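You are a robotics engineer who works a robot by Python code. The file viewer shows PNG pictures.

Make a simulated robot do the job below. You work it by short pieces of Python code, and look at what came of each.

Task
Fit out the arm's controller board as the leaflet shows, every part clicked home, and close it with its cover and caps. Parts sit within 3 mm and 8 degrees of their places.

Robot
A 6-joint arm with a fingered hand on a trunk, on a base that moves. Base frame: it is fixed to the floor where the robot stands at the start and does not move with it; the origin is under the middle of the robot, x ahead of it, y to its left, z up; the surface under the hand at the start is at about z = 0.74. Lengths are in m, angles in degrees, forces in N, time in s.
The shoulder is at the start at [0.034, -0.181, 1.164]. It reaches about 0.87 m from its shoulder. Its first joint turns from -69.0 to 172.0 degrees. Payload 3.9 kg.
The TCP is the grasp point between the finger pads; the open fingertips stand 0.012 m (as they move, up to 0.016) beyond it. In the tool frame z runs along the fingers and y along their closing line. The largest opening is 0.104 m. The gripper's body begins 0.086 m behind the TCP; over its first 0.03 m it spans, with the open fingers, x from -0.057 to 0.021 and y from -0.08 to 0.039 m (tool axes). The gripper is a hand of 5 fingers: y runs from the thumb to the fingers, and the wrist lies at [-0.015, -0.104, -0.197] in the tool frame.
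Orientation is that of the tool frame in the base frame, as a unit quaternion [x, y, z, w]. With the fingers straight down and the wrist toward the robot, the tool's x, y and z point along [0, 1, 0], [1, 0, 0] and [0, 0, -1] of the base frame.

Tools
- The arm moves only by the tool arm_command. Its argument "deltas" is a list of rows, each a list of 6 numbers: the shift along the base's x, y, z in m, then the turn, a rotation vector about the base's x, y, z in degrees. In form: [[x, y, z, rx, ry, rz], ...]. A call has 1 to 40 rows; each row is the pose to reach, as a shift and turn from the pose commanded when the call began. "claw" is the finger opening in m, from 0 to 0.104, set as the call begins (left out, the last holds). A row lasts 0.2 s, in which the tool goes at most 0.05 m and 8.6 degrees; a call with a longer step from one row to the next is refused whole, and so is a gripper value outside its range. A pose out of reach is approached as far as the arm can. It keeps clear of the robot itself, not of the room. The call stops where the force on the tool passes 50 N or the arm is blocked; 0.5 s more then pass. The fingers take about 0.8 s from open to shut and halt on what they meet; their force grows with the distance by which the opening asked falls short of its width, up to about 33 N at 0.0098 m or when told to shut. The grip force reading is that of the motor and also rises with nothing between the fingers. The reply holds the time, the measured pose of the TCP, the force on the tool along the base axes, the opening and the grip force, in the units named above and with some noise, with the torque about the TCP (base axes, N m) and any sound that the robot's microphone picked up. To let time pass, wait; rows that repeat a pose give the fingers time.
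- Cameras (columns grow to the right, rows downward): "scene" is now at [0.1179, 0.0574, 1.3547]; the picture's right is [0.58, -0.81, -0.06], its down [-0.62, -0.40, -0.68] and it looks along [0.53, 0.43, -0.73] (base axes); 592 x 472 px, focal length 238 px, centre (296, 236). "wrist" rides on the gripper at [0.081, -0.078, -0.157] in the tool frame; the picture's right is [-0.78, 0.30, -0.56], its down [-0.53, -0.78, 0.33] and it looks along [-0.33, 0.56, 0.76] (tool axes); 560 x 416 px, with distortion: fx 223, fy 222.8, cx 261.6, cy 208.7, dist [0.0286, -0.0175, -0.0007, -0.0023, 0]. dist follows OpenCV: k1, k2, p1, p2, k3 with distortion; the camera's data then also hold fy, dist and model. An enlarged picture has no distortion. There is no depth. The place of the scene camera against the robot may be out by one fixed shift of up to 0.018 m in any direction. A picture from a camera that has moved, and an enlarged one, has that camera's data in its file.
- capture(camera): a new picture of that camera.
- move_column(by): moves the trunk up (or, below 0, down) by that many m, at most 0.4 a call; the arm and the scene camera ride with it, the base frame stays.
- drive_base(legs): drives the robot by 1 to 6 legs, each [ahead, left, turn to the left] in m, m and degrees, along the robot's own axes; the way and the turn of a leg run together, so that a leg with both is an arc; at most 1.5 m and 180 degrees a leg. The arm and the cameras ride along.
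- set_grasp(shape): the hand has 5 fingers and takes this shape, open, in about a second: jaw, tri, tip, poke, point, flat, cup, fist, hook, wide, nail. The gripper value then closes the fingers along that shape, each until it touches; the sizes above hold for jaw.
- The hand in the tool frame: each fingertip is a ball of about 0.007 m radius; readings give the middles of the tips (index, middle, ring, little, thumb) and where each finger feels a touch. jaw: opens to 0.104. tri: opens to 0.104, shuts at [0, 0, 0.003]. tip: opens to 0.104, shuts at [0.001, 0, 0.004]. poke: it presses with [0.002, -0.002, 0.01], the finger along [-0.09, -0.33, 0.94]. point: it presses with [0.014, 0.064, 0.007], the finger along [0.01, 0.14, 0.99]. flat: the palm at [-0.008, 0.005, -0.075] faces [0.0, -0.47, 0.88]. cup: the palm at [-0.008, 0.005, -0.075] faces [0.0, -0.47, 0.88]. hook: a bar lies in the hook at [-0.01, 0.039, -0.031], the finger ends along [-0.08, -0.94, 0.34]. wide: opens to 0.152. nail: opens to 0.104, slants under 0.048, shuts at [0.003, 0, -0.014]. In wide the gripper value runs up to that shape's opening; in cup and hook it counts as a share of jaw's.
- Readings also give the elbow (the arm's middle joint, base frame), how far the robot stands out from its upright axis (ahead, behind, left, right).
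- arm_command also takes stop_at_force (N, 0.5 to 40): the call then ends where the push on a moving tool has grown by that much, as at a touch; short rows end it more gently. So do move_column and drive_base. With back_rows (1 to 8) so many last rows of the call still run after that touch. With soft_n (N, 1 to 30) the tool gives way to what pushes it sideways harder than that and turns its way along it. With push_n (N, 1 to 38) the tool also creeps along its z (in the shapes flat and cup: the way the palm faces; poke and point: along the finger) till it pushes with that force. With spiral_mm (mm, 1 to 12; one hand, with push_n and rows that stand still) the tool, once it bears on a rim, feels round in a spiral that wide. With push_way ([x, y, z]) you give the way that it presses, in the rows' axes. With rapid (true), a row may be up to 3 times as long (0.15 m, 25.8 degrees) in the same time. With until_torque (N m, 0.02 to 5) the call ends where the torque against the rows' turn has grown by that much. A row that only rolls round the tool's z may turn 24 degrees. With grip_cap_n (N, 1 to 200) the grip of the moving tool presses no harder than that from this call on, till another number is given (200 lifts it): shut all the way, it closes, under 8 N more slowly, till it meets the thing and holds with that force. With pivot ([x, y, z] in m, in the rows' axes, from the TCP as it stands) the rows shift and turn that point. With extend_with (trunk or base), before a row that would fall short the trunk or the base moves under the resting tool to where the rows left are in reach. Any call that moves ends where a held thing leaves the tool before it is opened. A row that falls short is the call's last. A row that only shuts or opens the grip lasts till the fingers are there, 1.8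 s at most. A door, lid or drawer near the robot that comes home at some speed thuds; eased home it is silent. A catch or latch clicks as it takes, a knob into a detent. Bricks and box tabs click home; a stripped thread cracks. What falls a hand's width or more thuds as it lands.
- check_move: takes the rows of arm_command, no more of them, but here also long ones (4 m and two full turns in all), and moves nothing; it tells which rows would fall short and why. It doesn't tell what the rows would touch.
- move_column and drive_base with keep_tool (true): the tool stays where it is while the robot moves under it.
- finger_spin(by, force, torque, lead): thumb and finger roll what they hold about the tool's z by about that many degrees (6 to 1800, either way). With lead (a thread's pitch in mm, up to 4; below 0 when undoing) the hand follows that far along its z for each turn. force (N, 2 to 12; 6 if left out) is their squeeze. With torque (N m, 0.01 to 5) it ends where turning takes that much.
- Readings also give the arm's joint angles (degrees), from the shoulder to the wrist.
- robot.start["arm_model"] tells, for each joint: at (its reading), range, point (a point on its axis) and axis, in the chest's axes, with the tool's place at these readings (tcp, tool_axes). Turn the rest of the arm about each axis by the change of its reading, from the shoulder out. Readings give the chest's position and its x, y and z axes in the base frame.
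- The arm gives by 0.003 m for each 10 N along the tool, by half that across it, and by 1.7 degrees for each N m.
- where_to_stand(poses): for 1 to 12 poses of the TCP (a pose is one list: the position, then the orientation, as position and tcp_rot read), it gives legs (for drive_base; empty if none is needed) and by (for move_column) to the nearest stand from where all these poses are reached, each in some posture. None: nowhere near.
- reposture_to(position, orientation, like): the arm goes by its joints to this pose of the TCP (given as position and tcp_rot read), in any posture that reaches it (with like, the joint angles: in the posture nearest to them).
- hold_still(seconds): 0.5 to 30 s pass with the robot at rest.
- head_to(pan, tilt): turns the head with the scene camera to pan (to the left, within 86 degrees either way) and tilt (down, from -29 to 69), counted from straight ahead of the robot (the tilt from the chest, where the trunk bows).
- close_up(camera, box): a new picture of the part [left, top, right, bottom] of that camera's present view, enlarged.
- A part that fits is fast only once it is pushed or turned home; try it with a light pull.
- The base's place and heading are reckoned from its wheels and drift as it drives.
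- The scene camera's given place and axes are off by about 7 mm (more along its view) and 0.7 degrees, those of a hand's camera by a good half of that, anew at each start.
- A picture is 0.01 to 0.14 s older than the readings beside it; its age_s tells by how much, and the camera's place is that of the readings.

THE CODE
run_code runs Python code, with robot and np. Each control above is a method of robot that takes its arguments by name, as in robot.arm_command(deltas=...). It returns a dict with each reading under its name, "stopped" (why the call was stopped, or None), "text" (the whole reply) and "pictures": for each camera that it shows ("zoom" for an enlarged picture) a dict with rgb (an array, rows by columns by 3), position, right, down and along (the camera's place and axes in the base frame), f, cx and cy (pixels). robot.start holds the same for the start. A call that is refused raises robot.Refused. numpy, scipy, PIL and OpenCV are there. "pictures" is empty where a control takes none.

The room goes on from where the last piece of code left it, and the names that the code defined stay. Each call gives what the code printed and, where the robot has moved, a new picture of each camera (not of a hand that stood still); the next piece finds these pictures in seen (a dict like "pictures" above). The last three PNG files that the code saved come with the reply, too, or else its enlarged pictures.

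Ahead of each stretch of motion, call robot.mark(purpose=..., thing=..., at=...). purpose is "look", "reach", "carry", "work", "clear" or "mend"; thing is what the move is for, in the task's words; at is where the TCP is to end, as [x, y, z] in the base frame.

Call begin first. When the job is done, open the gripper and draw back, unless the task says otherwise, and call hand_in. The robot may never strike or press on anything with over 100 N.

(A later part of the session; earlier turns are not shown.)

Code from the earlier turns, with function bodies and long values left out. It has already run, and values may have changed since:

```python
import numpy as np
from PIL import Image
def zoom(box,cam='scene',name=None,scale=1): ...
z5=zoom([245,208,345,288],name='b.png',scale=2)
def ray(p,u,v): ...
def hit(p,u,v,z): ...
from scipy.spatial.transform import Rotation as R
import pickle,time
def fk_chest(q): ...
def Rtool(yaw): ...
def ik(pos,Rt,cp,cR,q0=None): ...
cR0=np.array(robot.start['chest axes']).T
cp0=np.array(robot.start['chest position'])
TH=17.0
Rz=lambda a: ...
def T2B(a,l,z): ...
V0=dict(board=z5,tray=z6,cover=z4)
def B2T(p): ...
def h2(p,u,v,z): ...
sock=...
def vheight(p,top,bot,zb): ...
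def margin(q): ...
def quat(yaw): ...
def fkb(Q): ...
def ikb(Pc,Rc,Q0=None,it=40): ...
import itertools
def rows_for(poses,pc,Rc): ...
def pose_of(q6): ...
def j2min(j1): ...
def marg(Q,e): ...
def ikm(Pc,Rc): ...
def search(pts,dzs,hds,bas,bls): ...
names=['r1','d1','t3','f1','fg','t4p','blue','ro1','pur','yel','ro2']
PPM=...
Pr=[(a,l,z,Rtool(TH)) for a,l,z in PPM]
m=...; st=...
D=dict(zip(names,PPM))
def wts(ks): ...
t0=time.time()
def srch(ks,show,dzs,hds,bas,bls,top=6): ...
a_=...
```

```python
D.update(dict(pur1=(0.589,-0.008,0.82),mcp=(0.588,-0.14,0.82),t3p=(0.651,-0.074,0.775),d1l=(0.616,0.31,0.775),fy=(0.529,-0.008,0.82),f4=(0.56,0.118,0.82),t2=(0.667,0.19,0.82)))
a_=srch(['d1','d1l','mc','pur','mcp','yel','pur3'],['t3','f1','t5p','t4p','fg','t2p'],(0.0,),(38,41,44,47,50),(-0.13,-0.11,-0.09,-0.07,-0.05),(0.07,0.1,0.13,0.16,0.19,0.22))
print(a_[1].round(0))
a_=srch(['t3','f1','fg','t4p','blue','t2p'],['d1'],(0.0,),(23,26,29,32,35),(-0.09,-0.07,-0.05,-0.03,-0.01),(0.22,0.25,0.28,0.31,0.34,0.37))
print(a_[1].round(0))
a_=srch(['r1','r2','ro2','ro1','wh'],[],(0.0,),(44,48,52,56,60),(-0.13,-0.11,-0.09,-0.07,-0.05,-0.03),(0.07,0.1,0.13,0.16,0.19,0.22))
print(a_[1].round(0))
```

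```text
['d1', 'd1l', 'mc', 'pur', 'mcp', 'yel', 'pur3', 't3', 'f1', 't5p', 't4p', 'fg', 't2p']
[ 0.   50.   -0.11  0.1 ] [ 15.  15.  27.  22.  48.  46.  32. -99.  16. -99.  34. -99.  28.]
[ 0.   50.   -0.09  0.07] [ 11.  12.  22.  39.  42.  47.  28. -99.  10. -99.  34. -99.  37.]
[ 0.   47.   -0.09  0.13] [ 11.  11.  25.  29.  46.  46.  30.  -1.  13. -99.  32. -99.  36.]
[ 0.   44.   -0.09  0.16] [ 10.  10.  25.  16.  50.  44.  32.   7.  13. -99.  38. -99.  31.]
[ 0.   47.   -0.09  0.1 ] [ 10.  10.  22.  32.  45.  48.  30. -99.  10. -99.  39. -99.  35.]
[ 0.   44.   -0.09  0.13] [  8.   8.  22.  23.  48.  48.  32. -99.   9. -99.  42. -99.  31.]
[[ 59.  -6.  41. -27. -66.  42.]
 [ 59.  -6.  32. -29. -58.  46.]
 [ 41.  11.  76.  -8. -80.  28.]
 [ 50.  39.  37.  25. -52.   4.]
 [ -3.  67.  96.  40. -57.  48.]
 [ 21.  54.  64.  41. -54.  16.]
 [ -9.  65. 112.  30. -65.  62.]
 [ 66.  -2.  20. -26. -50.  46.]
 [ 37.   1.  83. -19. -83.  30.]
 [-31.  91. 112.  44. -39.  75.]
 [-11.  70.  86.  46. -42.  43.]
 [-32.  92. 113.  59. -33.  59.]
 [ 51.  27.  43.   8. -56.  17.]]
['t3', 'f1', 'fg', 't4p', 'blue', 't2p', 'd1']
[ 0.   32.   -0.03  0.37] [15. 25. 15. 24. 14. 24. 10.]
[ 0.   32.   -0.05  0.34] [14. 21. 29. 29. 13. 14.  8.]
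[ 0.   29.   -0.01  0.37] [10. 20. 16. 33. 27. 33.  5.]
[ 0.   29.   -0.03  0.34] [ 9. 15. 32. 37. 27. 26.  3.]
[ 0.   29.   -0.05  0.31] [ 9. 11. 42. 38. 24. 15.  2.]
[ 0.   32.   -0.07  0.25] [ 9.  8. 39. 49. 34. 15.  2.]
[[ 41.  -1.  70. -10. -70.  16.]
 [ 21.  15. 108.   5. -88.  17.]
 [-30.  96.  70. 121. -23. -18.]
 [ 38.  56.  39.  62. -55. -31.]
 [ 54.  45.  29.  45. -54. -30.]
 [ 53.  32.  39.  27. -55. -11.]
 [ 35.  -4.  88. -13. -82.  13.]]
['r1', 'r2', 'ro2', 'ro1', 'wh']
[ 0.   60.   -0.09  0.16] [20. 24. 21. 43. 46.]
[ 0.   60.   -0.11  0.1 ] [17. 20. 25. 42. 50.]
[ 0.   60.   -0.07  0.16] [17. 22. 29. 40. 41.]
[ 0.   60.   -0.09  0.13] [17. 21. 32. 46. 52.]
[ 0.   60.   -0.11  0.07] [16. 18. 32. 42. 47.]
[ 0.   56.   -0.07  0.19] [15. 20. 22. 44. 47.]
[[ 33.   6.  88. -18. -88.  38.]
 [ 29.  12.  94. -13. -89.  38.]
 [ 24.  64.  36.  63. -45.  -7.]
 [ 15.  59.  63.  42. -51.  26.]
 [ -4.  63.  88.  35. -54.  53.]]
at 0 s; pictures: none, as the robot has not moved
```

```python
LOG=[]
def brief(r,extra=()):
    global last
    last=r
    p=np.array(r['position']); Rm=R.from_quat(r['tcp_rot']).as_matrix()
    dr=np.degrees(R.from_matrix(Rz(-TH)@Rm@Rtool(0).T).as_rotvec())
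    print('t',r['t'],'T',B2T(p).round(4),'rot',dr.round(1),'F',r['force'],'gap',r['finger_gap'],'gf',r['gripper_force'],'q',r['joint angles'],'stop',r['stopped'])
    std={'stopped','text','t','position','tcp_rot','force','wrist_torque','finger_gap','gripper_force','shape','fingertips','joint angles','elbow','trunk travel left (down, up)','robot x, y, heading','stands out','chest position','chest axes','head pan, tilt','pictures'}
    for k in r:
        if k not in std or k in extra: print('   ',k,':',r[k])
    LOG.append({k:v for k,v in r.items() if k!='pictures'})
tgt=T2B(-0.095,0.125,0)
robot.mark(purpose='reach',thing='controller module in the tray',at=list(map(float,T2B(0.588,-0.14,0.80))))
# one arc leg: the way and the turn run together
def leg_to(x,y,h,cur):
    dx=Rz(-cur[2])@np.array([x-cur[0],y-cur[1],0]); th=np.radians(h-cur[2])
    if abs(th)<1e-3: return [float(dx[0]),float(dx[1]),0.0]
    V=np.array([[np.sin(th),-(1-np.cos(th))],[1-np.cos(th),np.sin(th)]])/th
    v=np.linalg.solve(V,dx[:2]); return [float(v[0]),float(v[1]),float(h-cur[2])]
lg=leg_to(tgt[0],tgt[1],48,robot.start['robot x, y, heading']); print(tgt,lg)
r=robot.drive_base(legs=[lg]); print(r['text'])
r=robot.head_to(pan=-30,tilt=38)
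r=robot.set_grasp(shape='tri'); print(r['text']); brief(r)
```

```text
[-0.1274  0.0918  0.    ] [-0.07916841577744674, 0.1397039462440002, 47.8]
t: 3.0
position: [0.3959, 0.4062, 1.0321]
tcp_rot: [0.36, 0.933, -0.001, -0.001]
force: [0.6, 1.0, 0.1]
wrist_torque: [0.02, -0.02, 0.0]
finger_gap: 0.1037
gripper_force: 0.1
shape: jaw
fingertips: [[0.0057, 0.0577, 0.003], [-0.0109, 0.059, 0.0043], [-0.0281, 0.0591, 0.0001], [-0.0429, 0.057, -0.0186], [0.0003, -0.0585, 0.0016]]
joint angles: [56.3, -10.1, 0.0, 100.1, -10.8, -113.9, -1.9]
elbow: [0.1714, 0.2328, 0.9817]
trunk travel left (down, up): [-0.271, 0.186]
robot x, y, heading: [-0.1243, 0.091, 48.0]
stands out: [0.66, 0.294, 0.292, 0.29]
chest position: [-0.1273, 0.0878, 1.1665]
chest axes: [[0.6685, 0.7379, -0.0935], [-0.741, 0.6715, 0.0014], [0.0638, 0.0683, 0.9956]]
head pan, tilt: [35.7, 43.1]
t: 5.7
position: [0.3963, 0.4061, 1.0319]
tcp_rot: [0.36, 0.933, -0.001, -0.001]
force: [0.0, 0.0, 0.0]
wrist_torque: [-0.01, 0.05, 0.01]
finger_gap: 0.1022
gripper_force: 0.1
shape: tri
fingertips: [[0.0081, 0.0584, 0.0033], [-0.0084, 0.0594, 0.003], [-0.0247, -0.008, -0.0508], [-0.0357, -0.0092, -0.0557], [0.0003, -0.0585, 0.0016]]
joint angles: [56.3, -10.1, 0.0, 100.0, -10.8, -113.9, -1.9]
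elbow: [0.1708, 0.2348, 0.9814]
trunk travel left (down, up): [-0.271, 0.186]
robot x, y, heading: [-0.1243, 0.0909, 48.0]
stands out: [0.66, 0.294, 0.292, 0.29]
chest position: [-0.1269, 0.0878, 1.1665]
chest axes: [[0.6685, 0.7378, -0.0937], [-0.7409, 0.6716, 0.0016], [0.0641, 0.0683, 0.9956]]
head pan, tilt: [-30.1, 38.0]
t 5.7 T [0.4977 0.2725 1.0319] rot [ 0.   0.2 30.8] F [0.0, 0.0, 0.0] gap 0.1022 gf 0.1 q [56.3, -10.1, 0.0, 100.0, -10.8, -113.9, -1.9] stop None
at 6 s; pictures: scene, wrist
```

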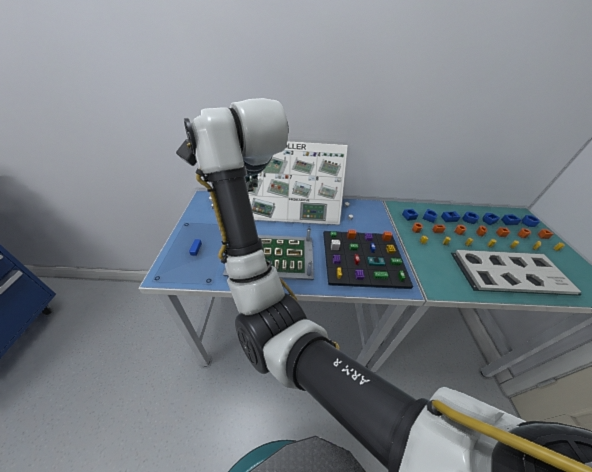

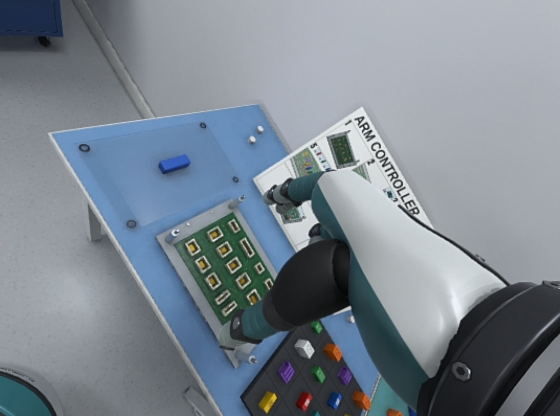

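```python
VIEWS=[]
def snap(box,cam='wrist',tag='',name=None,scale=2):
    r=robot.close_up(camera=cam,box=[float(b) for b in box]); z=dict(r['pictures']['zoom'])
    z['cam']=cam; z['tag']=tag; z['tp']=np.array(last['position']); z['tR']=R.from_quat(last['tcp_rot']).as_matrix(); z['t']=last['t']; z['tips']=np.array(last['fingertips'])
    VIEWS.append(z)
    if name:
        im=Image.fromarray(z['rgb']); im.resize((int(im.width*scale),int(im.height*scale)),Image.LANCZOS).save(name)
    return z
w1a=snap([160,195,280,284],tag='v1',name='a.png')
w1b=snap([185,265,305,354],tag='v1')
w1c=snap([235,310,375,414],tag='v1',name='b.png')
w1d=snap([65,105,255,246],tag='v1')
s1a=snap([318,222,418,302],'scene',tag='s1',name='c.png')
print({k:v for k,v in w1a.items() if k!='rgb'},w1a['rgb'].shape)
print({k:v for k,v in s1a.items() if k!='rgb'})
print(w1a['tR'].T@(w1a['position']-w1a['tp']), w1a['tR'].T@np.c_[w1a['right'],w1a['down'],w1a['along']])
```

```text
{'position': array([0.2837, 0.4043, 1.1901]), 'right': array([ 0.775 , -0.3005,  0.5559]), 'down': array([-0.1265, -0.9357, -0.3295]), 'along': array([ 0.6191,  0.1851, -0.7631]), 'f': 1036.6, 'cx': 471.2, 'cy': 63.9, 'age_s': 0.042, 'cam': 'wrist', 'tag': 'v1', 'tp': array([0.3963, 0.4061, 1.0319]), 'tR': array([[-0.7408,  0.6717, -0.0026],
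       [ 0.6717,  0.7408, -0.0011],
       [ 0.0011, -0.0026, -1.    ]]), 't': 5.7, 'tips': array([[ 0.0081,  0.0584,  0.0033],
       [-0.0084,  0.0594,  0.003 ],
       [-0.0247, -0.008 , -0.0508],
       [-0.0357, -0.0092, -0.0557],
       [ 0.0003, -0.0585,  0.0016]])} (414, 560, 3)
{'position': array([0.0016, 0.1492, 1.3629]), 'right': array([ 0.3062, -0.9509,  0.0455]), 'down': array([-0.6348, -0.2396, -0.7346]), 'along': array([ 0.7094,  0.196 , -0.677 ]), 'f': 1406.5, 'cx': -128.8, 'cy': 82.6, 'age_s': 0.022, 'cam': 'scene', 'tag': 's1', 'tp': array([0.3963, 0.4061, 1.0319]), 'tR': array([[-0.7408,  0.6717, -0.0026],
       [ 0.6717,  0.7408, -0.0011],
       [ 0.0011, -0.0026, -1.    ]]), 't': 5.7, 'tips': array([[ 0.0081,  0.0584,  0.0033],
       [-0.0084,  0.0594,  0.003 ],
       [-0.0247, -0.008 , -0.0508],
       [-0.0357, -0.0092, -0.0557],
       [ 0.0003, -0.0585,  0.0016]])}
[ 0.0824 -0.0774 -0.1579] [[-0.7753 -0.5352 -0.3352]
 [ 0.2965 -0.7773  0.5549]
 [-0.5576  0.3309  0.7613]]
at 6 s; pictures: a.png, b.png, c.png
```

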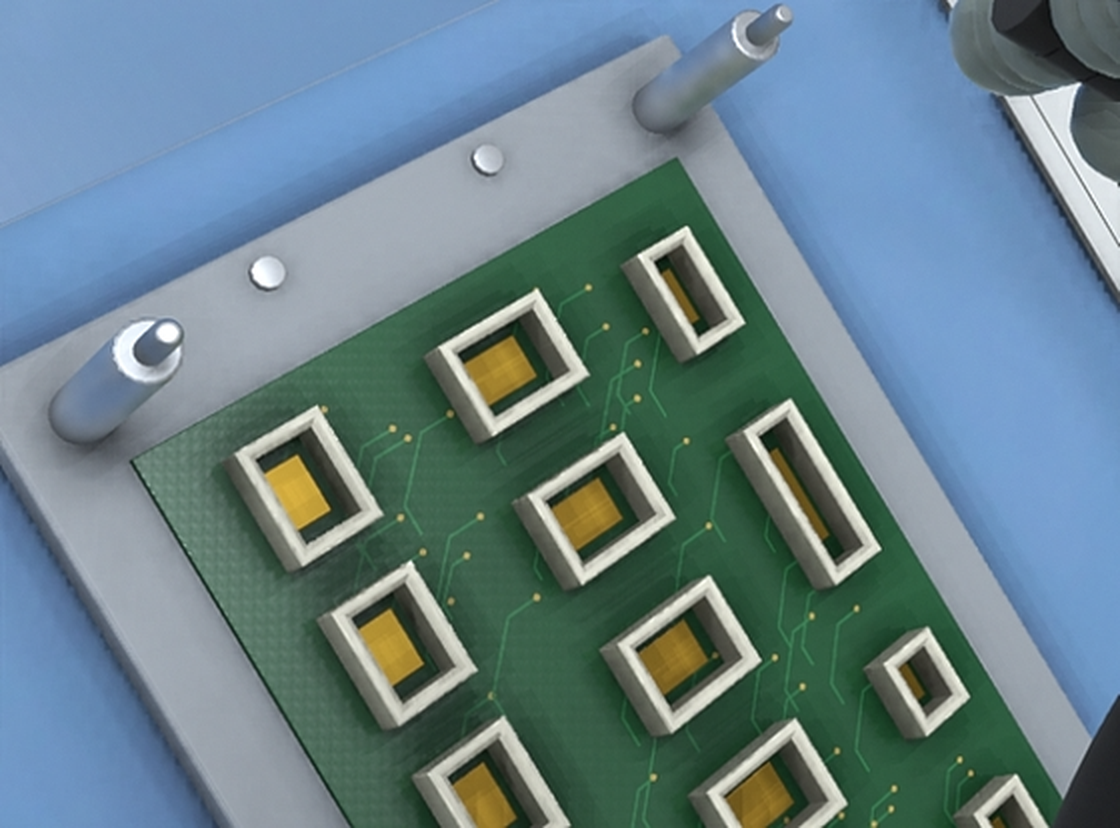

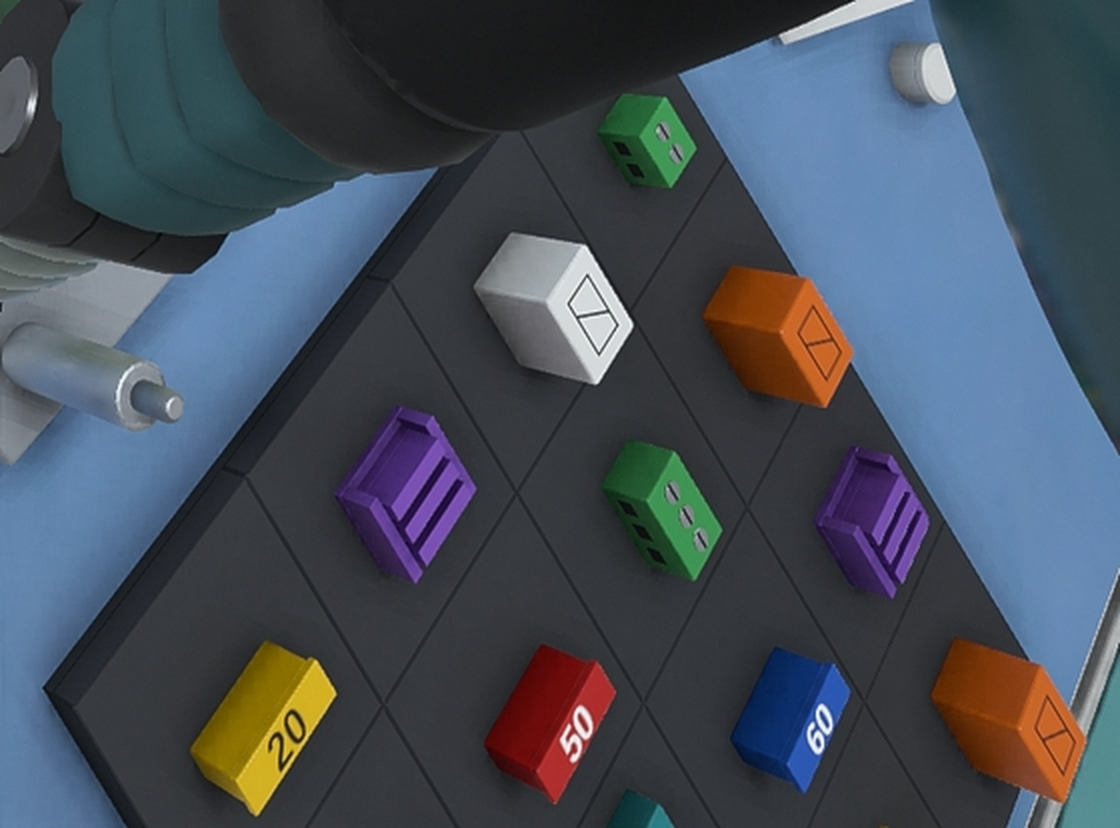

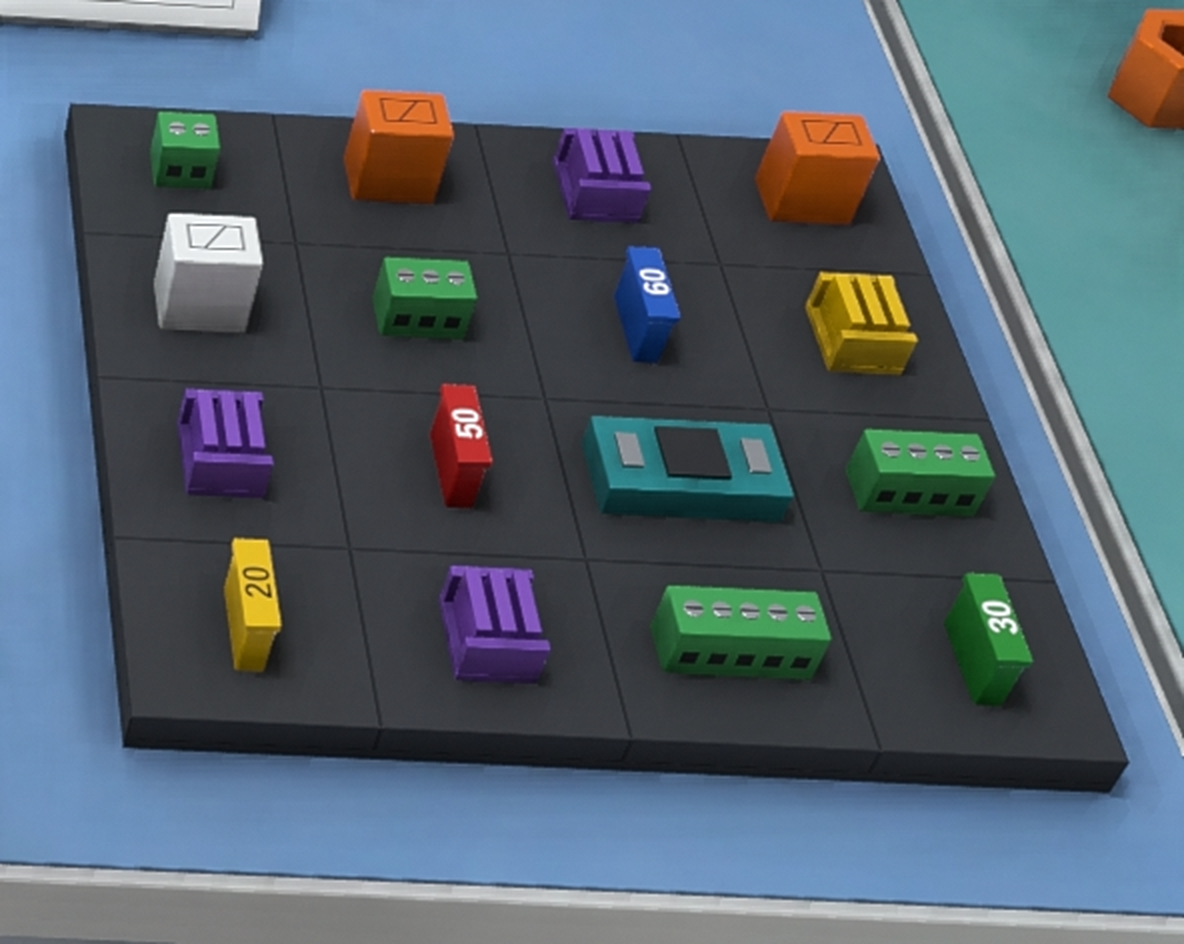

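```python
A=[]
for i in range(6):
    r=robot.capture(camera='wrist'); p=r['pictures']['wrist']
    A.append(np.r_[p['position'],p['right'],p['down']])
print(r['text']); print(np.array(A))
def cur():
    return np.array(last['position']),R.from_quat(last['tcp_rot']).as_matrix()
from scipy.spatial.transform import Slerp
from scipy.interpolate import CubicSpline
def path_rows(wps,Rend=None,vmax=0.04,acc=0.014,rmax=6.0,fillet=0.03,start=None,rfrac=1.0):
    """smooth rows through base-frame waypoints (corners rounded), eased at both ends"""
    p0,R0=cur() if start is None else start
    P=[p0]+[np.array(w,float) for w in wps]
    pts=[P[0]]
    for i in range(1,len(P)-1):
        a,b,c=P[i-1],P[i],P[i+1]
        fl=fillet[i-1] if np.ndim(fillet) else fillet
        la,lc=np.linalg.norm(a-b),np.linalg.norm(c-b)
        ra=min(fl,la*(0.9 if i==1 else 0.5)); rc=min(fl,lc*(0.9 if i==len(P)-2 else 0.5))
        s=b+(a-b)/max(la,1e-9)*ra; e=b+(c-b)/max(lc,1e-9)*rc
        for t in np.linspace(0,1,12): pts.append((1-t)**2*s+2*t*(1-t)*b+t*t*e)
    pts.append(P[-1]); pts=np.array(pts)
    S=np.r_[0,np.cumsum(np.linalg.norm(np.diff(pts,axis=0),axis=1))]; L=S[-1]
    rv=np.zeros(3) if Rend is None else np.degrees(R.from_matrix(Rend@R0.T).as_rotvec())
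    n=1
    while True:
        k=np.arange(1,n+1); v=np.minimum(vmax,acc*np.minimum(k,n+1-k)-acc*0.4)
        if v.sum()>=L and np.linalg.norm(rv)*v.max()/v.sum()/rfrac<=rmax: break
        n+=1
    f=np.cumsum(v)/v.sum()
    rows=[]
    for fi in f:
        p=np.array([np.interp(fi*L,S,pts[:,j]) for j in range(3)])
        rows.append([float(x) for x in np.r_[p-p0,rv*min(1,fi/rfrac)]])
    return rows
def chk(rows):
    t=robot.check_move(deltas=rows)['text'].split('\n')[0]; return t
RT=Rtool(TH)
rows=path_rows([T2B(0.56,0.07,0.92)],RT); print(len(rows),chk(rows))
rows=path_rows([T2B(0.56,0.07,0.92),T2B(0.588,-0.14,0.82),T2B(0.588,-0.14,0.765)],RT,rfrac=0.5); print(len(rows),chk(rows))
```

```text
taken
[[ 0.2837  0.4043  1.1901  0.775  -0.3005  0.5559 -0.1265 -0.9357 -0.3295]
 [ 0.2837  0.4043  1.1901  0.775  -0.3005  0.5559 -0.1265 -0.9357 -0.3295]
 [ 0.2837  0.4043  1.1901  0.775  -0.3005  0.5559 -0.1265 -0.9357 -0.3295]
 [ 0.2837  0.4043  1.1901  0.775  -0.3005  0.5559 -0.1265 -0.9357 -0.3295]
 [ 0.2837  0.4043  1.1901  0.775  -0.3005  0.5559 -0.1265 -0.9357 -0.3295]
 [ 0.2837  0.4043  1.1901  0.775  -0.3005  0.5559 -0.1265 -0.9357 -0.3295]]
9 every row is in reach
16 every row is in reach
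at 6 s; pictures: scene, wrist
```

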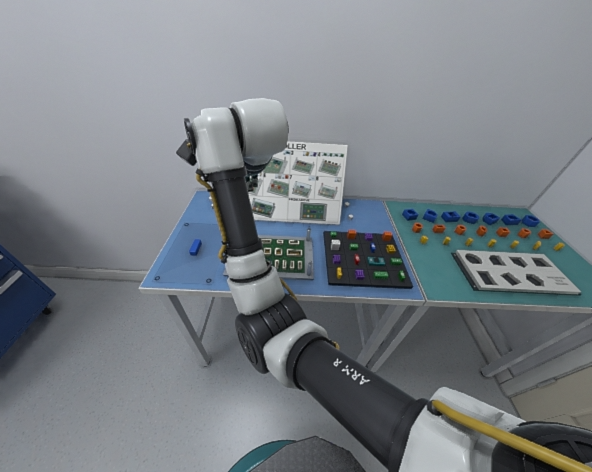

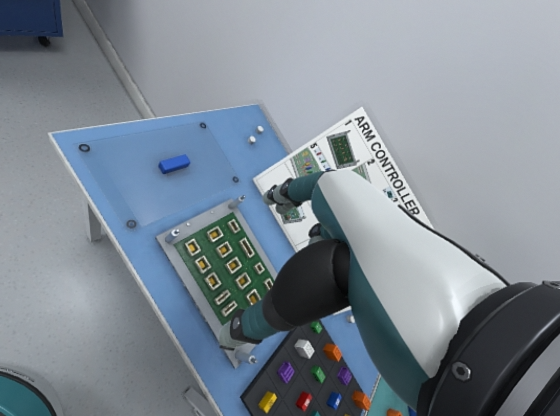

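```python
def go(wps,Rend=None,claw=None,show=True,**kw):
    pk={k:kw.pop(k) for k in list(kw) if k in('vmax','acc','rmax','fillet','start','rfrac')}
    rows=path_rows(wps,Rend,**pk)
    c=chk(rows)
    if 'every row' not in c: raise RuntimeError(c)
    if claw is not None: kw['claw']=claw
    r=robot.arm_command(deltas=rows,**kw)
    if show: brief(r)
    else:
        global last; last=r
    return r
robot.mark(purpose='reach',thing='controller module in the tray',at=list(map(float,T2B(0.588,-0.14,0.765))))
r=go([T2B(0.56,0.06,0.90)],RT,claw=0.045)
print(r['fingertips'],r['chest position'])
def proj(p,X):
    X=np.atleast_2d(X)-np.array(p['position']); z=X@np.array(p['along'])
    x=X@np.array(p['right'])/z; y=X@np.array(p['down'])/z
    if p.get('dist') is not None:
        k1,k2,p1,p2,k3=p['dist']; r2=x*x+y*y; f=1+k1*r2+k2*r2*r2
        x,y=x*f+2*p1*x*y+p2*(r2+2*x*x),y*f+p1*(r2+2*y*y)+2*p2*x*y
    return np.c_[p['f']*x+p['cx'],p.get('fy',p['f'])*y+p['cy']]
def boxfor(X,cam='wrist',pad=8,minw=94):
    p=robot.capture(camera=cam)['pictures'][cam]; uv=proj(p,X); H,W=p['rgb'].shape[:2]
    lo=uv.min(0)-pad; hi=uv.max(0)+pad; c=(lo+hi)/2
    w=min(W,max(hi[0]-lo[0],(hi[1]-lo[1])*W/H,minw)); h=w*H/W
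    c=np.clip(c,[w/2,h/2],[W-w/2,H-h/2])
    return [c[0]-w/2,c[1]-h/2,c[0]+w/2,c[1]+h/2]
w2a=snap(boxfor([T2B(a,l,0.76) for a in(0.545,0.68) for l in (0.11,0.325)]),tag='v2',name='a.png')
w2b=snap(boxfor([T2B(a,l,0.76) for a in(0.545,0.68) for l in (0.11,0.21)],pad=3),tag='v2',name='b.png')
w2c=snap(boxfor([last['position']],minw=140),tag='v2',name='c.png')
```

```text
t 8.7 T [0.5577 0.0603 0.9014] rot [-0.  -0.3  0.1] F [-0.1, 0.6, 0.1] gap 0.0452 gf 0.1 q [30.7, 23.0, 0.0, 107.7, 4.7, -100.3, 29.0] stop None
    joints allow a turn about the tool's z of : [60.0, -110.0]
[[0.0092, 0.0289, 0.0043], [-0.0089, 0.0301, 0.0042], [-0.0246, -0.0068, -0.055], [-0.036, -0.0083, -0.0616], [0.0003, -0.0308, 0.0029]] [-0.1259, 0.0862, 1.1667]
at 9 s; pictures: scene, wrist, a.png, b.png, c.png
```

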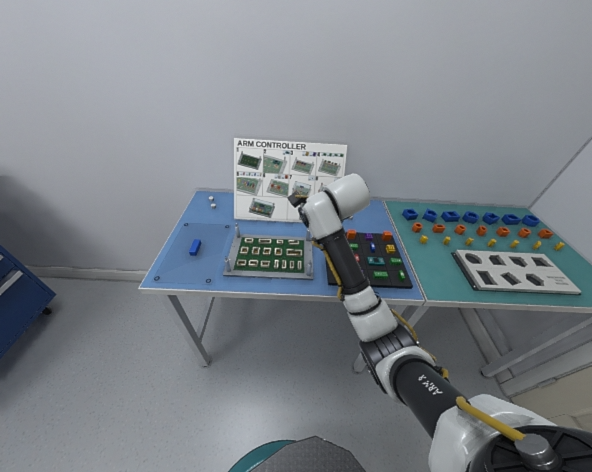

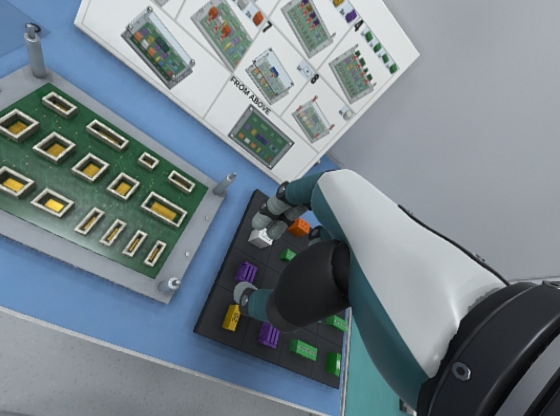

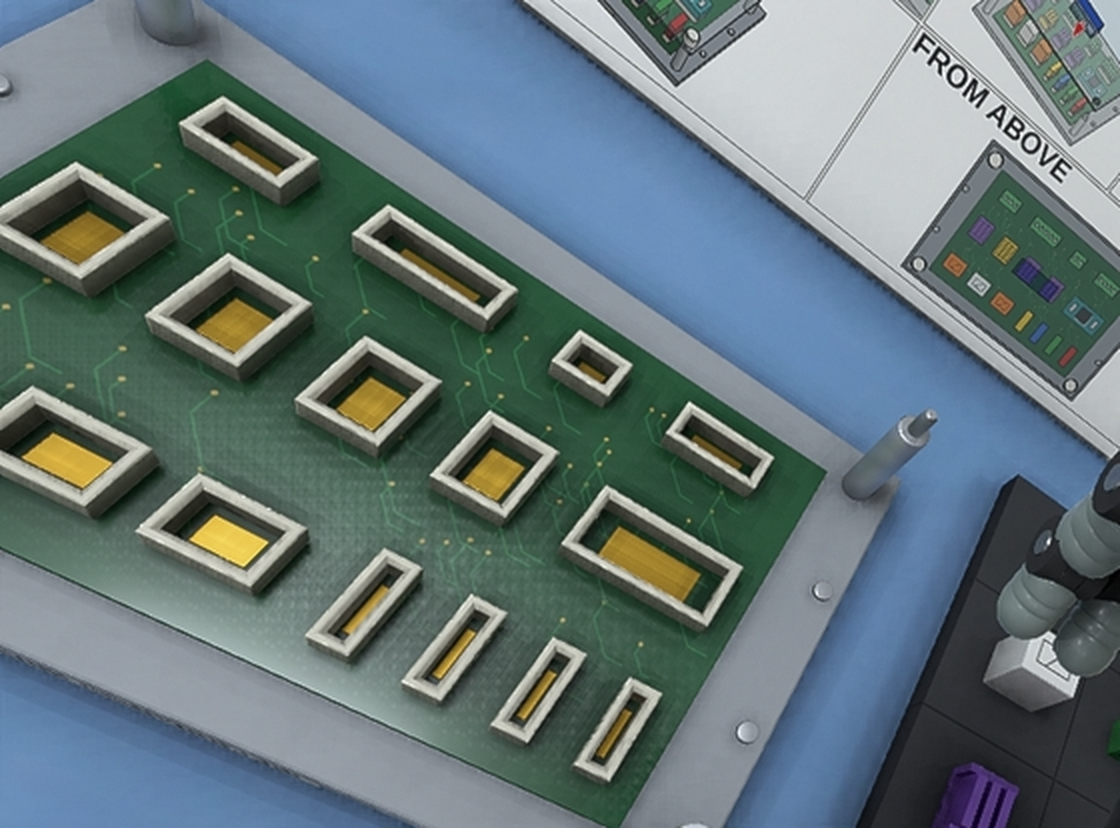

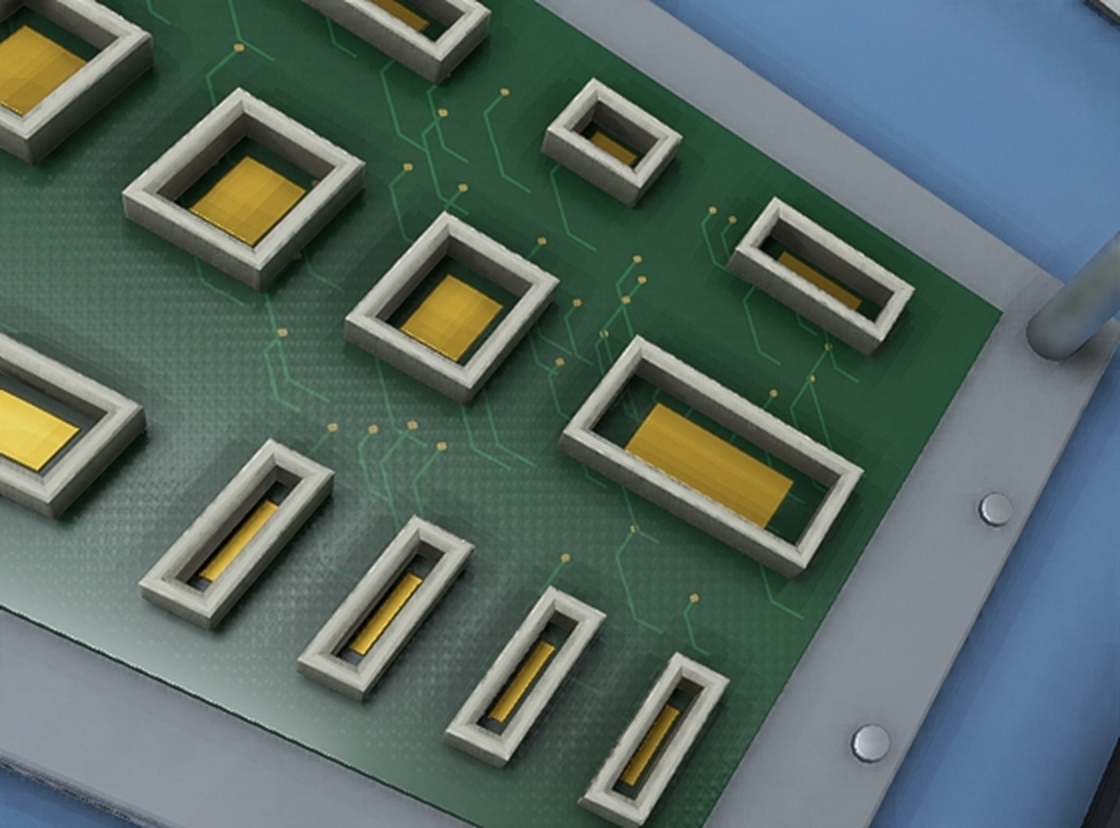

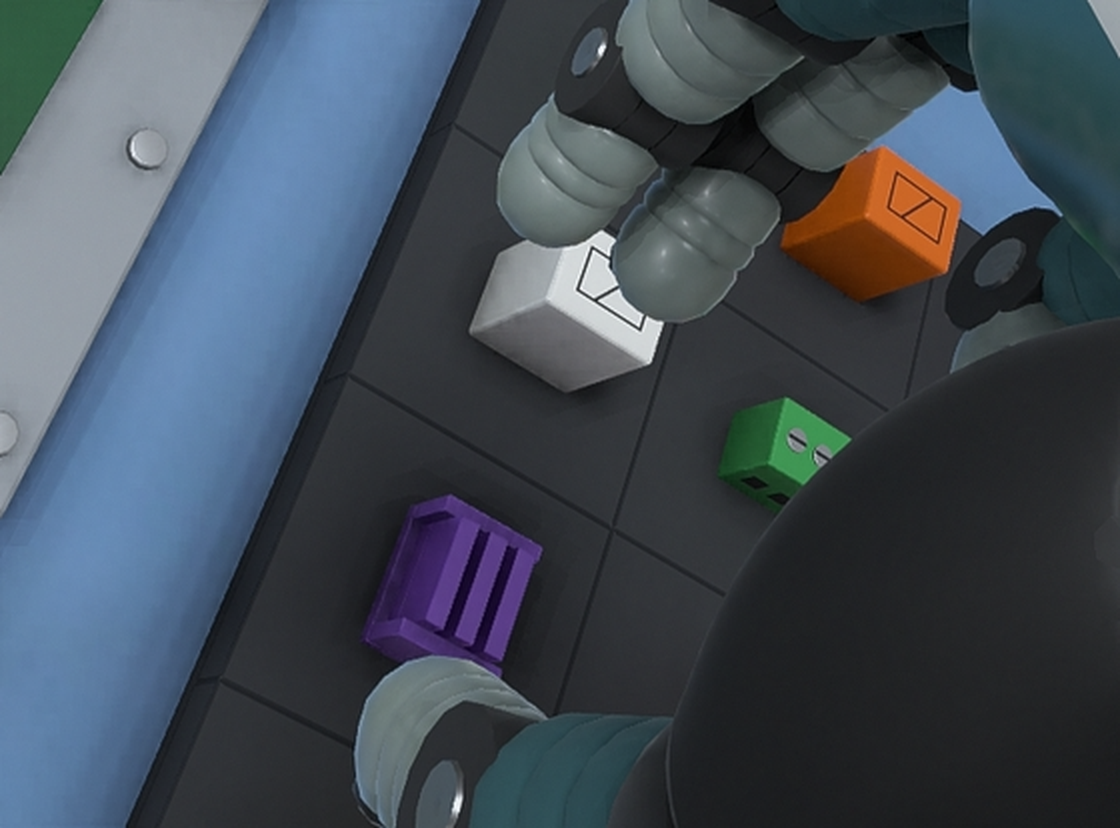

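```python
w2d=snap(boxfor([T2B(a,l,0.76) for a in(0.545,0.68) for l in (0.21,0.32)],pad=3),tag='v2')
w2e=snap([195,235,345,385*0+346],tag='v2')
w2f=snap([215,300,355,404],tag='v2')
w2g=snap([200,95,310,177],tag='v2',name='c.png')
s2a=snap([218,212,318,292],'scene',tag='s1')
s2b=snap([145,205,245,285],'scene',tag='s1')
s2c=snap([180,165,280,245],'scene',tag='s1')
for z in V0['board6']+V0['tray6']+[V0['coverL'],V0['capsL'],V0['capsR']]:
    z['cam']='scene'; z['tag']='s0'
lib=r'''
import numpy as np, cv2
from scipy.spatial.transform import Rotation as R
from scipy.ndimage import map_coordinates, gaussian_filter
from scipy.spatial import ConvexHull
from scipy.optimize import least_squares
from PIL import Image
TH=17.0
def Rz(a):
    c,s=np.cos(np.radians(a)),np.sin(np.radians(a)); return np.array([[c,-s,0],[s,c,0],[0,0,1.]])
RBT=Rz(-TH)
def camT(v,corr):
    Rg=np.c_[v['right'],v['down'],v['along']]; U,_,Vt=np.linalg.svd(Rg); Rg=RBT@U@Vt
    return RBT@np.array(v['position'])+Rg@np.array(corr[3:6])*1e-3, Rg@R.from_rotvec(np.radians(corr[:3])).as_matrix()
def prj(v,cam,X):
    Y=(np.asarray(X)-cam[0])@cam[1]
    return np.stack([v['f']*Y[...,0]/Y[...,2]+v['cx'],v['f']*Y[...,1]/Y[...,2]+v['cy']],-1)
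def img(v):
    if 'sm' not in v: v['sm']=gaussian_filter(v['rgb'].astype(np.float32),(0.7,0.7,0))
    return v['sm']
def samp(im,uv):
    return map_coordinates(im,[uv[...,1],uv[...,0]],order=1,mode='nearest')
def lum(v):
    if 'lum' not in v: v['lum']=img(v).mean(2)
    return v['lum']
def edge_search(im,p,n,s,minresp=4):
    # p points, n outward normals; the inside is brighter in im
    ts=np.arange(-s-1,s+1.01,0.25); uv=p[:,None]+ts[None,:,None]*n[:,None]
    tg=np.stack([-n[:,1],n[:,0]],1)
    pr=sum(samp(im,uv+k*tg[:,None]) for k in(-1.5,0,1.5))/3
    g=(pr[:,:-8]-pr[:,8:])/2; tt=ts[4:-4]
    i=np.argmax(g*(1-0.25*(tt/s)**2),1); k=np.arange(len(p)); gm=g[k,i]
    w=np.clip(g-0.6*gm[:,None],0,None)*(np.abs(tt[None]-tt[i][:,None])<1.8)
    t=(w*tt).sum(1)/np.maximum(w.sum(1),1e-9)
    H,W=im.shape; q=p+t[:,None]*n
    ok=(gm>minresp)&(i>0)&(i<len(tt)-1)&(q[:,0]>3)&(q[:,0]<W-4)&(q[:,1]>3)&(q[:,1]<H-4)
    return q,ok,gm
def rect(w,d,z):
    # corners in (a,l,z); w along l, d along a
    return np.array([[d/2,w/2,z],[d/2,-w/2,z],[-d/2,-w/2,z],[-d/2,w/2,z]])
def outline_obs(im,uv,ids,s,step=5,trim=3,minresp=4,mask=None):
    # uv: projected vertices; ids: polygon order.  returns (i0,i1,point)
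    c=uv[ids].mean(0); P=[];N=[];I=[]
    for k in range(len(ids)):
        i0,i1=ids[k],ids[(k+1)%len(ids)]; a,b=uv[i0],uv[i1]; L=np.linalg.norm(b-a)
        if L<2*trim+2: continue
        t=(b-a)/L; n=np.array([t[1],-t[0]]); n=n if n@((a+b)/2-c)>0 else -n
        m=int(min(14,max(2,(L-2*trim)/step)))
        for x in np.linspace(trim,L-trim,m): P.append(a+t*x);N.append(n);I.append((i0,i1))
    if not P: return np.zeros((0,2),int),np.zeros((0,2))
    q,ok,gm=edge_search(im,np.array(P),np.array(N),s,minresp)
    if mask is not None: ok&=mask(np.array(P),np.array(N),q)
    return np.array(I)[ok],q[ok]
def line_res(uv,I,q):
    a,b=uv[I[:,0]],uv[I[:,1]]; t=b-a; t=t/np.linalg.norm(t,axis=1)[:,None]
    return (q-a)[:,0]*t[:,1]-(q-a)[:,1]*t[:,0]
def draw(v,polys,name,scale=2,pts=None,crop=None):
    im=np.array(Image.fromarray(v['rgb']).resize((v['rgb'].shape[1]*scale,v['rgb'].shape[0]*scale),Image.LANCZOS))
    for uv,col in polys:
        if np.abs(uv).max()>5000: continue
        cv2.polylines(im,[np.round(((uv+.5)*scale-.5)*16).astype(np.int32)],True,col,1,cv2.LINE_AA,4)
    if pts is not None:
        for p in pts: cv2.circle(im,tuple(int(x) for x in np.round(((p+.5)*scale-.5)*16)),24,(255,255,0),-1,cv2.LINE_AA,4)
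    if name: Image.fromarray(im).save(name)
    return im
'''
open('vis.py','w').write(lib); exec(lib)
# first board model from the hand-picked corners
BM={}
for k,c in sock.items():
    P=np.array([h2(z5,u,v,0.76) for u,v in c])
    BM[k]=np.array([P[:,0].mean()-0.61,P[:,1].mean()-0.217,(np.linalg.norm(P[0]-P[1])+np.linalg.norm(P[2]-P[3]))/2-0.0005,(np.linalg.norm(P[1]-P[2])+np.linalg.norm(P[0]-P[3]))/2-0.001])
SK=list(BM)
def sock_pts(bp,m):
    return (rect(m[2],m[3],0)+[m[0],m[1],0])@Rz(bp[3]).T+bp[:3]
bp=np.array([0.61,0.217,0.76,0.0])
def coarse_board(v,corr,bp,rng=0.016,step=0.001):
    cam=camT(v,corr); L=lum(v); best=[]
    X=[]
    for k in SK:
        m=BM[k].copy(); m[2:]-=0.002; c=sock_pts(bp,m)
        for i in range(4):
            for t in (0.1,0.3,0.5,0.7,0.9): X.append(c[i]*(1-t)+c[(i+1)%4]*t)
    X=np.array(X); mn=img(v).min(2)
    for da in np.arange(-rng,rng+1e-9,step):
        for dl in np.arange(-rng,rng+1e-9,step):
            uv=prj(v,cam,X+[da,dl,0]); ok=(uv[:,0]>0)&(uv[:,0]<L.shape[1])&(uv[:,1]>0)&(uv[:,1]<L.shape[0])
            best.append((samp(mn,uv[ok]).mean() if ok.sum()>10 else 0,da,dl))
    return max(best)
for n,v in dict(w1a=w1a,w1b=w1b,w2a=w2a,w2b=w2b,w2d=w2d,s2a=s2a,s0=V0['board6'][0]).items():
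    print(n,np.round(coarse_board(v,np.zeros(6),bp),4))
```

```text
w1a [191.1458  -0.008   -0.002 ]
w1b [155.1307  -0.007   -0.002 ]
w2a [178.0694  -0.008    0.003 ]
w2b [169.2207  -0.008    0.003 ]
w2d [183.7642  -0.008    0.003 ]
s2a [183.0938   0.001   -0.008 ]
s0 [183.9664  -0.001    0.    ]
at 9 s; pictures: c.png
```

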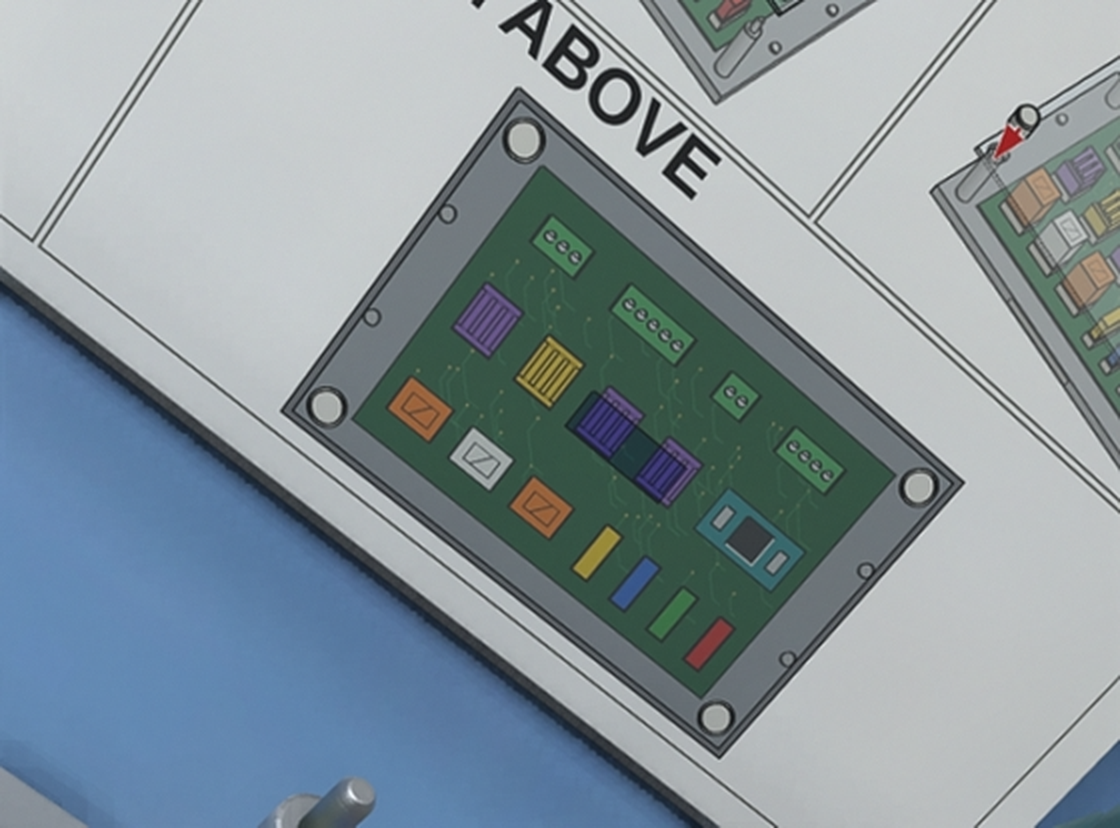

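```python
def board_obs(v,corr,bp,s,keys=None):
    cam=camT(v,corr); out=[]
    for k in (keys or SK):
        uv=prj(v,cam,sock_pts(bp,BM[k])); H,W=v['rgb'].shape[:2]
        if uv[:,0].max()<0 or uv[:,0].min()>W or uv[:,1].max()<0 or uv[:,1].min()>H: continue
        L=lum(v)
        def mask(P,N,q):
            ins=np.stack([samp(img(v)[...,c],q-2*N) for c in range(3)],1)
            return (ins.min(1)>130)&(ins.max(1)-ins.min(1)<35)
        I,q=outline_obs(L,uv,[0,1,2,3],s,minresp=8,mask=mask)
        if len(q)>=6: out.append((k,I,q))
    return out
BV=[w1a,w1b,w2a,w2b,w2d,s2a]+V0['board6']
obs=[]
for v in BV:
    _,da,dl=coarse_board(v,np.zeros(6),bp); b=bp+[da,dl,0,0]
    for s in (6,3):
        o=board_obs(v,np.zeros(6),b,s)
        f=lambda x:np.concatenate([line_res(prj(v,camT(v,np.zeros(6)),sock_pts(x,BM[k])),I,q) for k,I,q in o])
        b=least_squares(f,b,loss='soft_l1',f_scale=0.7,x_scale=[1e-3,1e-3,1e-3,.3]).x
    print(v['tag'],b,len(f(b)),np.median(np.abs(f(b))).round(2))
    obs.append(o)
CORR=dict(w=np.zeros(6),s0=np.zeros(6),s1=np.zeros(6))
def ck(v): return 'w' if v['cam']=='wrist' else v['tag']
def ba_board(BV,obs,bp):
    x0=np.r_[bp*[1e3,1e3,1e3,1],CORR['w'],CORR['s0'],CORR['s1'],np.concatenate([BM[k]*1e3 for k in SK])]
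    m0=x0[22:].reshape(-1,4).copy()
    def un(x): return x[:4]/[1e3,1e3,1e3,1],dict(w=x[4:10],s0=x[10:16],s1=x[16:22]),dict(zip(SK,x[22:].reshape(-1,4)/1e3))
    def f(x):
        b,C,M=un(x); r=[]; X={k:sock_pts(b,M[k]) for k in SK}
        for v,o in zip(BV,obs):
            cam=camT(v,C[ck(v)])
            r+=[line_res(prj(v,cam,X[k]),I,q) for k,I,q in o]
        m=x[22:].reshape(-1,4)
        r.append(np.r_[C['w'][:3]/0.4,C['w'][3:]/4,C['s0'][:3]/1,C['s0'][3:]/15,C['s1'][:3]/1,C['s1'][3:]/15]*0.5)
        r.append([10*(m-m0)[:,0].mean(),10*(m-m0)[:,1].mean(),10*np.polyfit(m0[:,1],(m-m0)[:,0],1)[0]*100])
        return np.concatenate(r)
    s=least_squares(f,x0,loss='soft_l1',f_scale=0.5,max_nfev=15)
    return (*un(s.x),s)
t0=time.time()
bp,CORR,BM,s=ba_board(BV,obs,np.array([0.602,0.219,0.76,0]))
obs=[board_obs(v,CORR[ck(v)],bp,2.5) for v in BV]
bp,CORR,BM,s=ba_board(BV,obs,bp)
print(time.time()-t0,bp,CORR,np.median(np.abs(s.fun)))
for k in SK: print(k,(BM[k]*1e3).round(2))
for v,o in zip(BV,obs):
    rr=np.concatenate([line_res(prj(v,camT(v,CORR[ck(v)]),sock_pts(bp,BM[k])),I,q) for k,I,q in o]); print(v['tag'],len(rr),np.median(np.abs(rr)).round(2))
_=draw(w2b,[(prj(w2b,camT(w2b,CORR['w']),sock_pts(bp,BM[k])),(255,0,0)) for k in SK],'a.png')
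```

```text
v1 [0.604  0.2144 0.7577 0.065 ] 317 1.36
v1 [0.6029 0.215  0.7584 0.1731] 196 0.46
v2 [ 0.6028  0.2202  0.7592 -0.0029] 401 0.91
v2 [ 0.6033  0.2201  0.7592 -0.1214] 376 0.75
v2 [ 0.6034  0.2202  0.759  -0.0135] 429 0.74
s1 [ 0.6095  0.2084  0.762  -0.4531] 344 1.08
s0 [0.6079 0.2169 0.7616 0.0504] 379 1.08
s0 [0.6079 0.2169 0.7616 0.0363] 379 1.07
12.637107372283936 [ 0.6021  0.2193  0.7597 -0.0002] {'w': array([-0.085 , -0.02  , -0.0802,  0.5245,  0.2254, -0.1618]), 's0': array([-0.3586, -0.2837,  0.2006, -0.0616, -0.0123,  0.1471]), 's1': array([-0.4378, -0.7914, -0.0082, -0.0523, -0.0002, -0.0427])} 0.39593829301380445
t3 [56.8  85.26 28.39 15.27]
t5 [56.62 27.96 43.48 15.92]
t2 [ 56.82 -26.23  20.49  14.69]
t4 [ 56.56 -76.16  35.82  15.53]
d1 [ 6.58 92.14 23.97 27.23]
d2 [ 6.93 53.18 23.52 27.1 ]
d3 [ 6.77 14.35 23.33 27.32]
d4 [  6.74 -24.4   23.37  27.42]
mc [  6.1  -79.4   52.05  24.51]
r1 [-48.73  91.87  27.87  18.58]
r2 [-48.35  52.9   27.55  18.87]
r3 [-48.4   13.97  27.46  19.06]
f1 [-49.42 -22.75  11.16  29.12]
f2 [-49.51 -48.16  11.11  28.93]
f3 [-49.45 -73.6   11.07  29.04]
f4 [-49.38 -99.08  11.1   29.17]
v1 97 0.87
v1 44 0.38
v2 384 0.29
v2 342 0.38
v2 388 0.34
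s1 341 0.46
s0 373 0.44
s0 374 0.42
at 9 s; pictures: a.png
```

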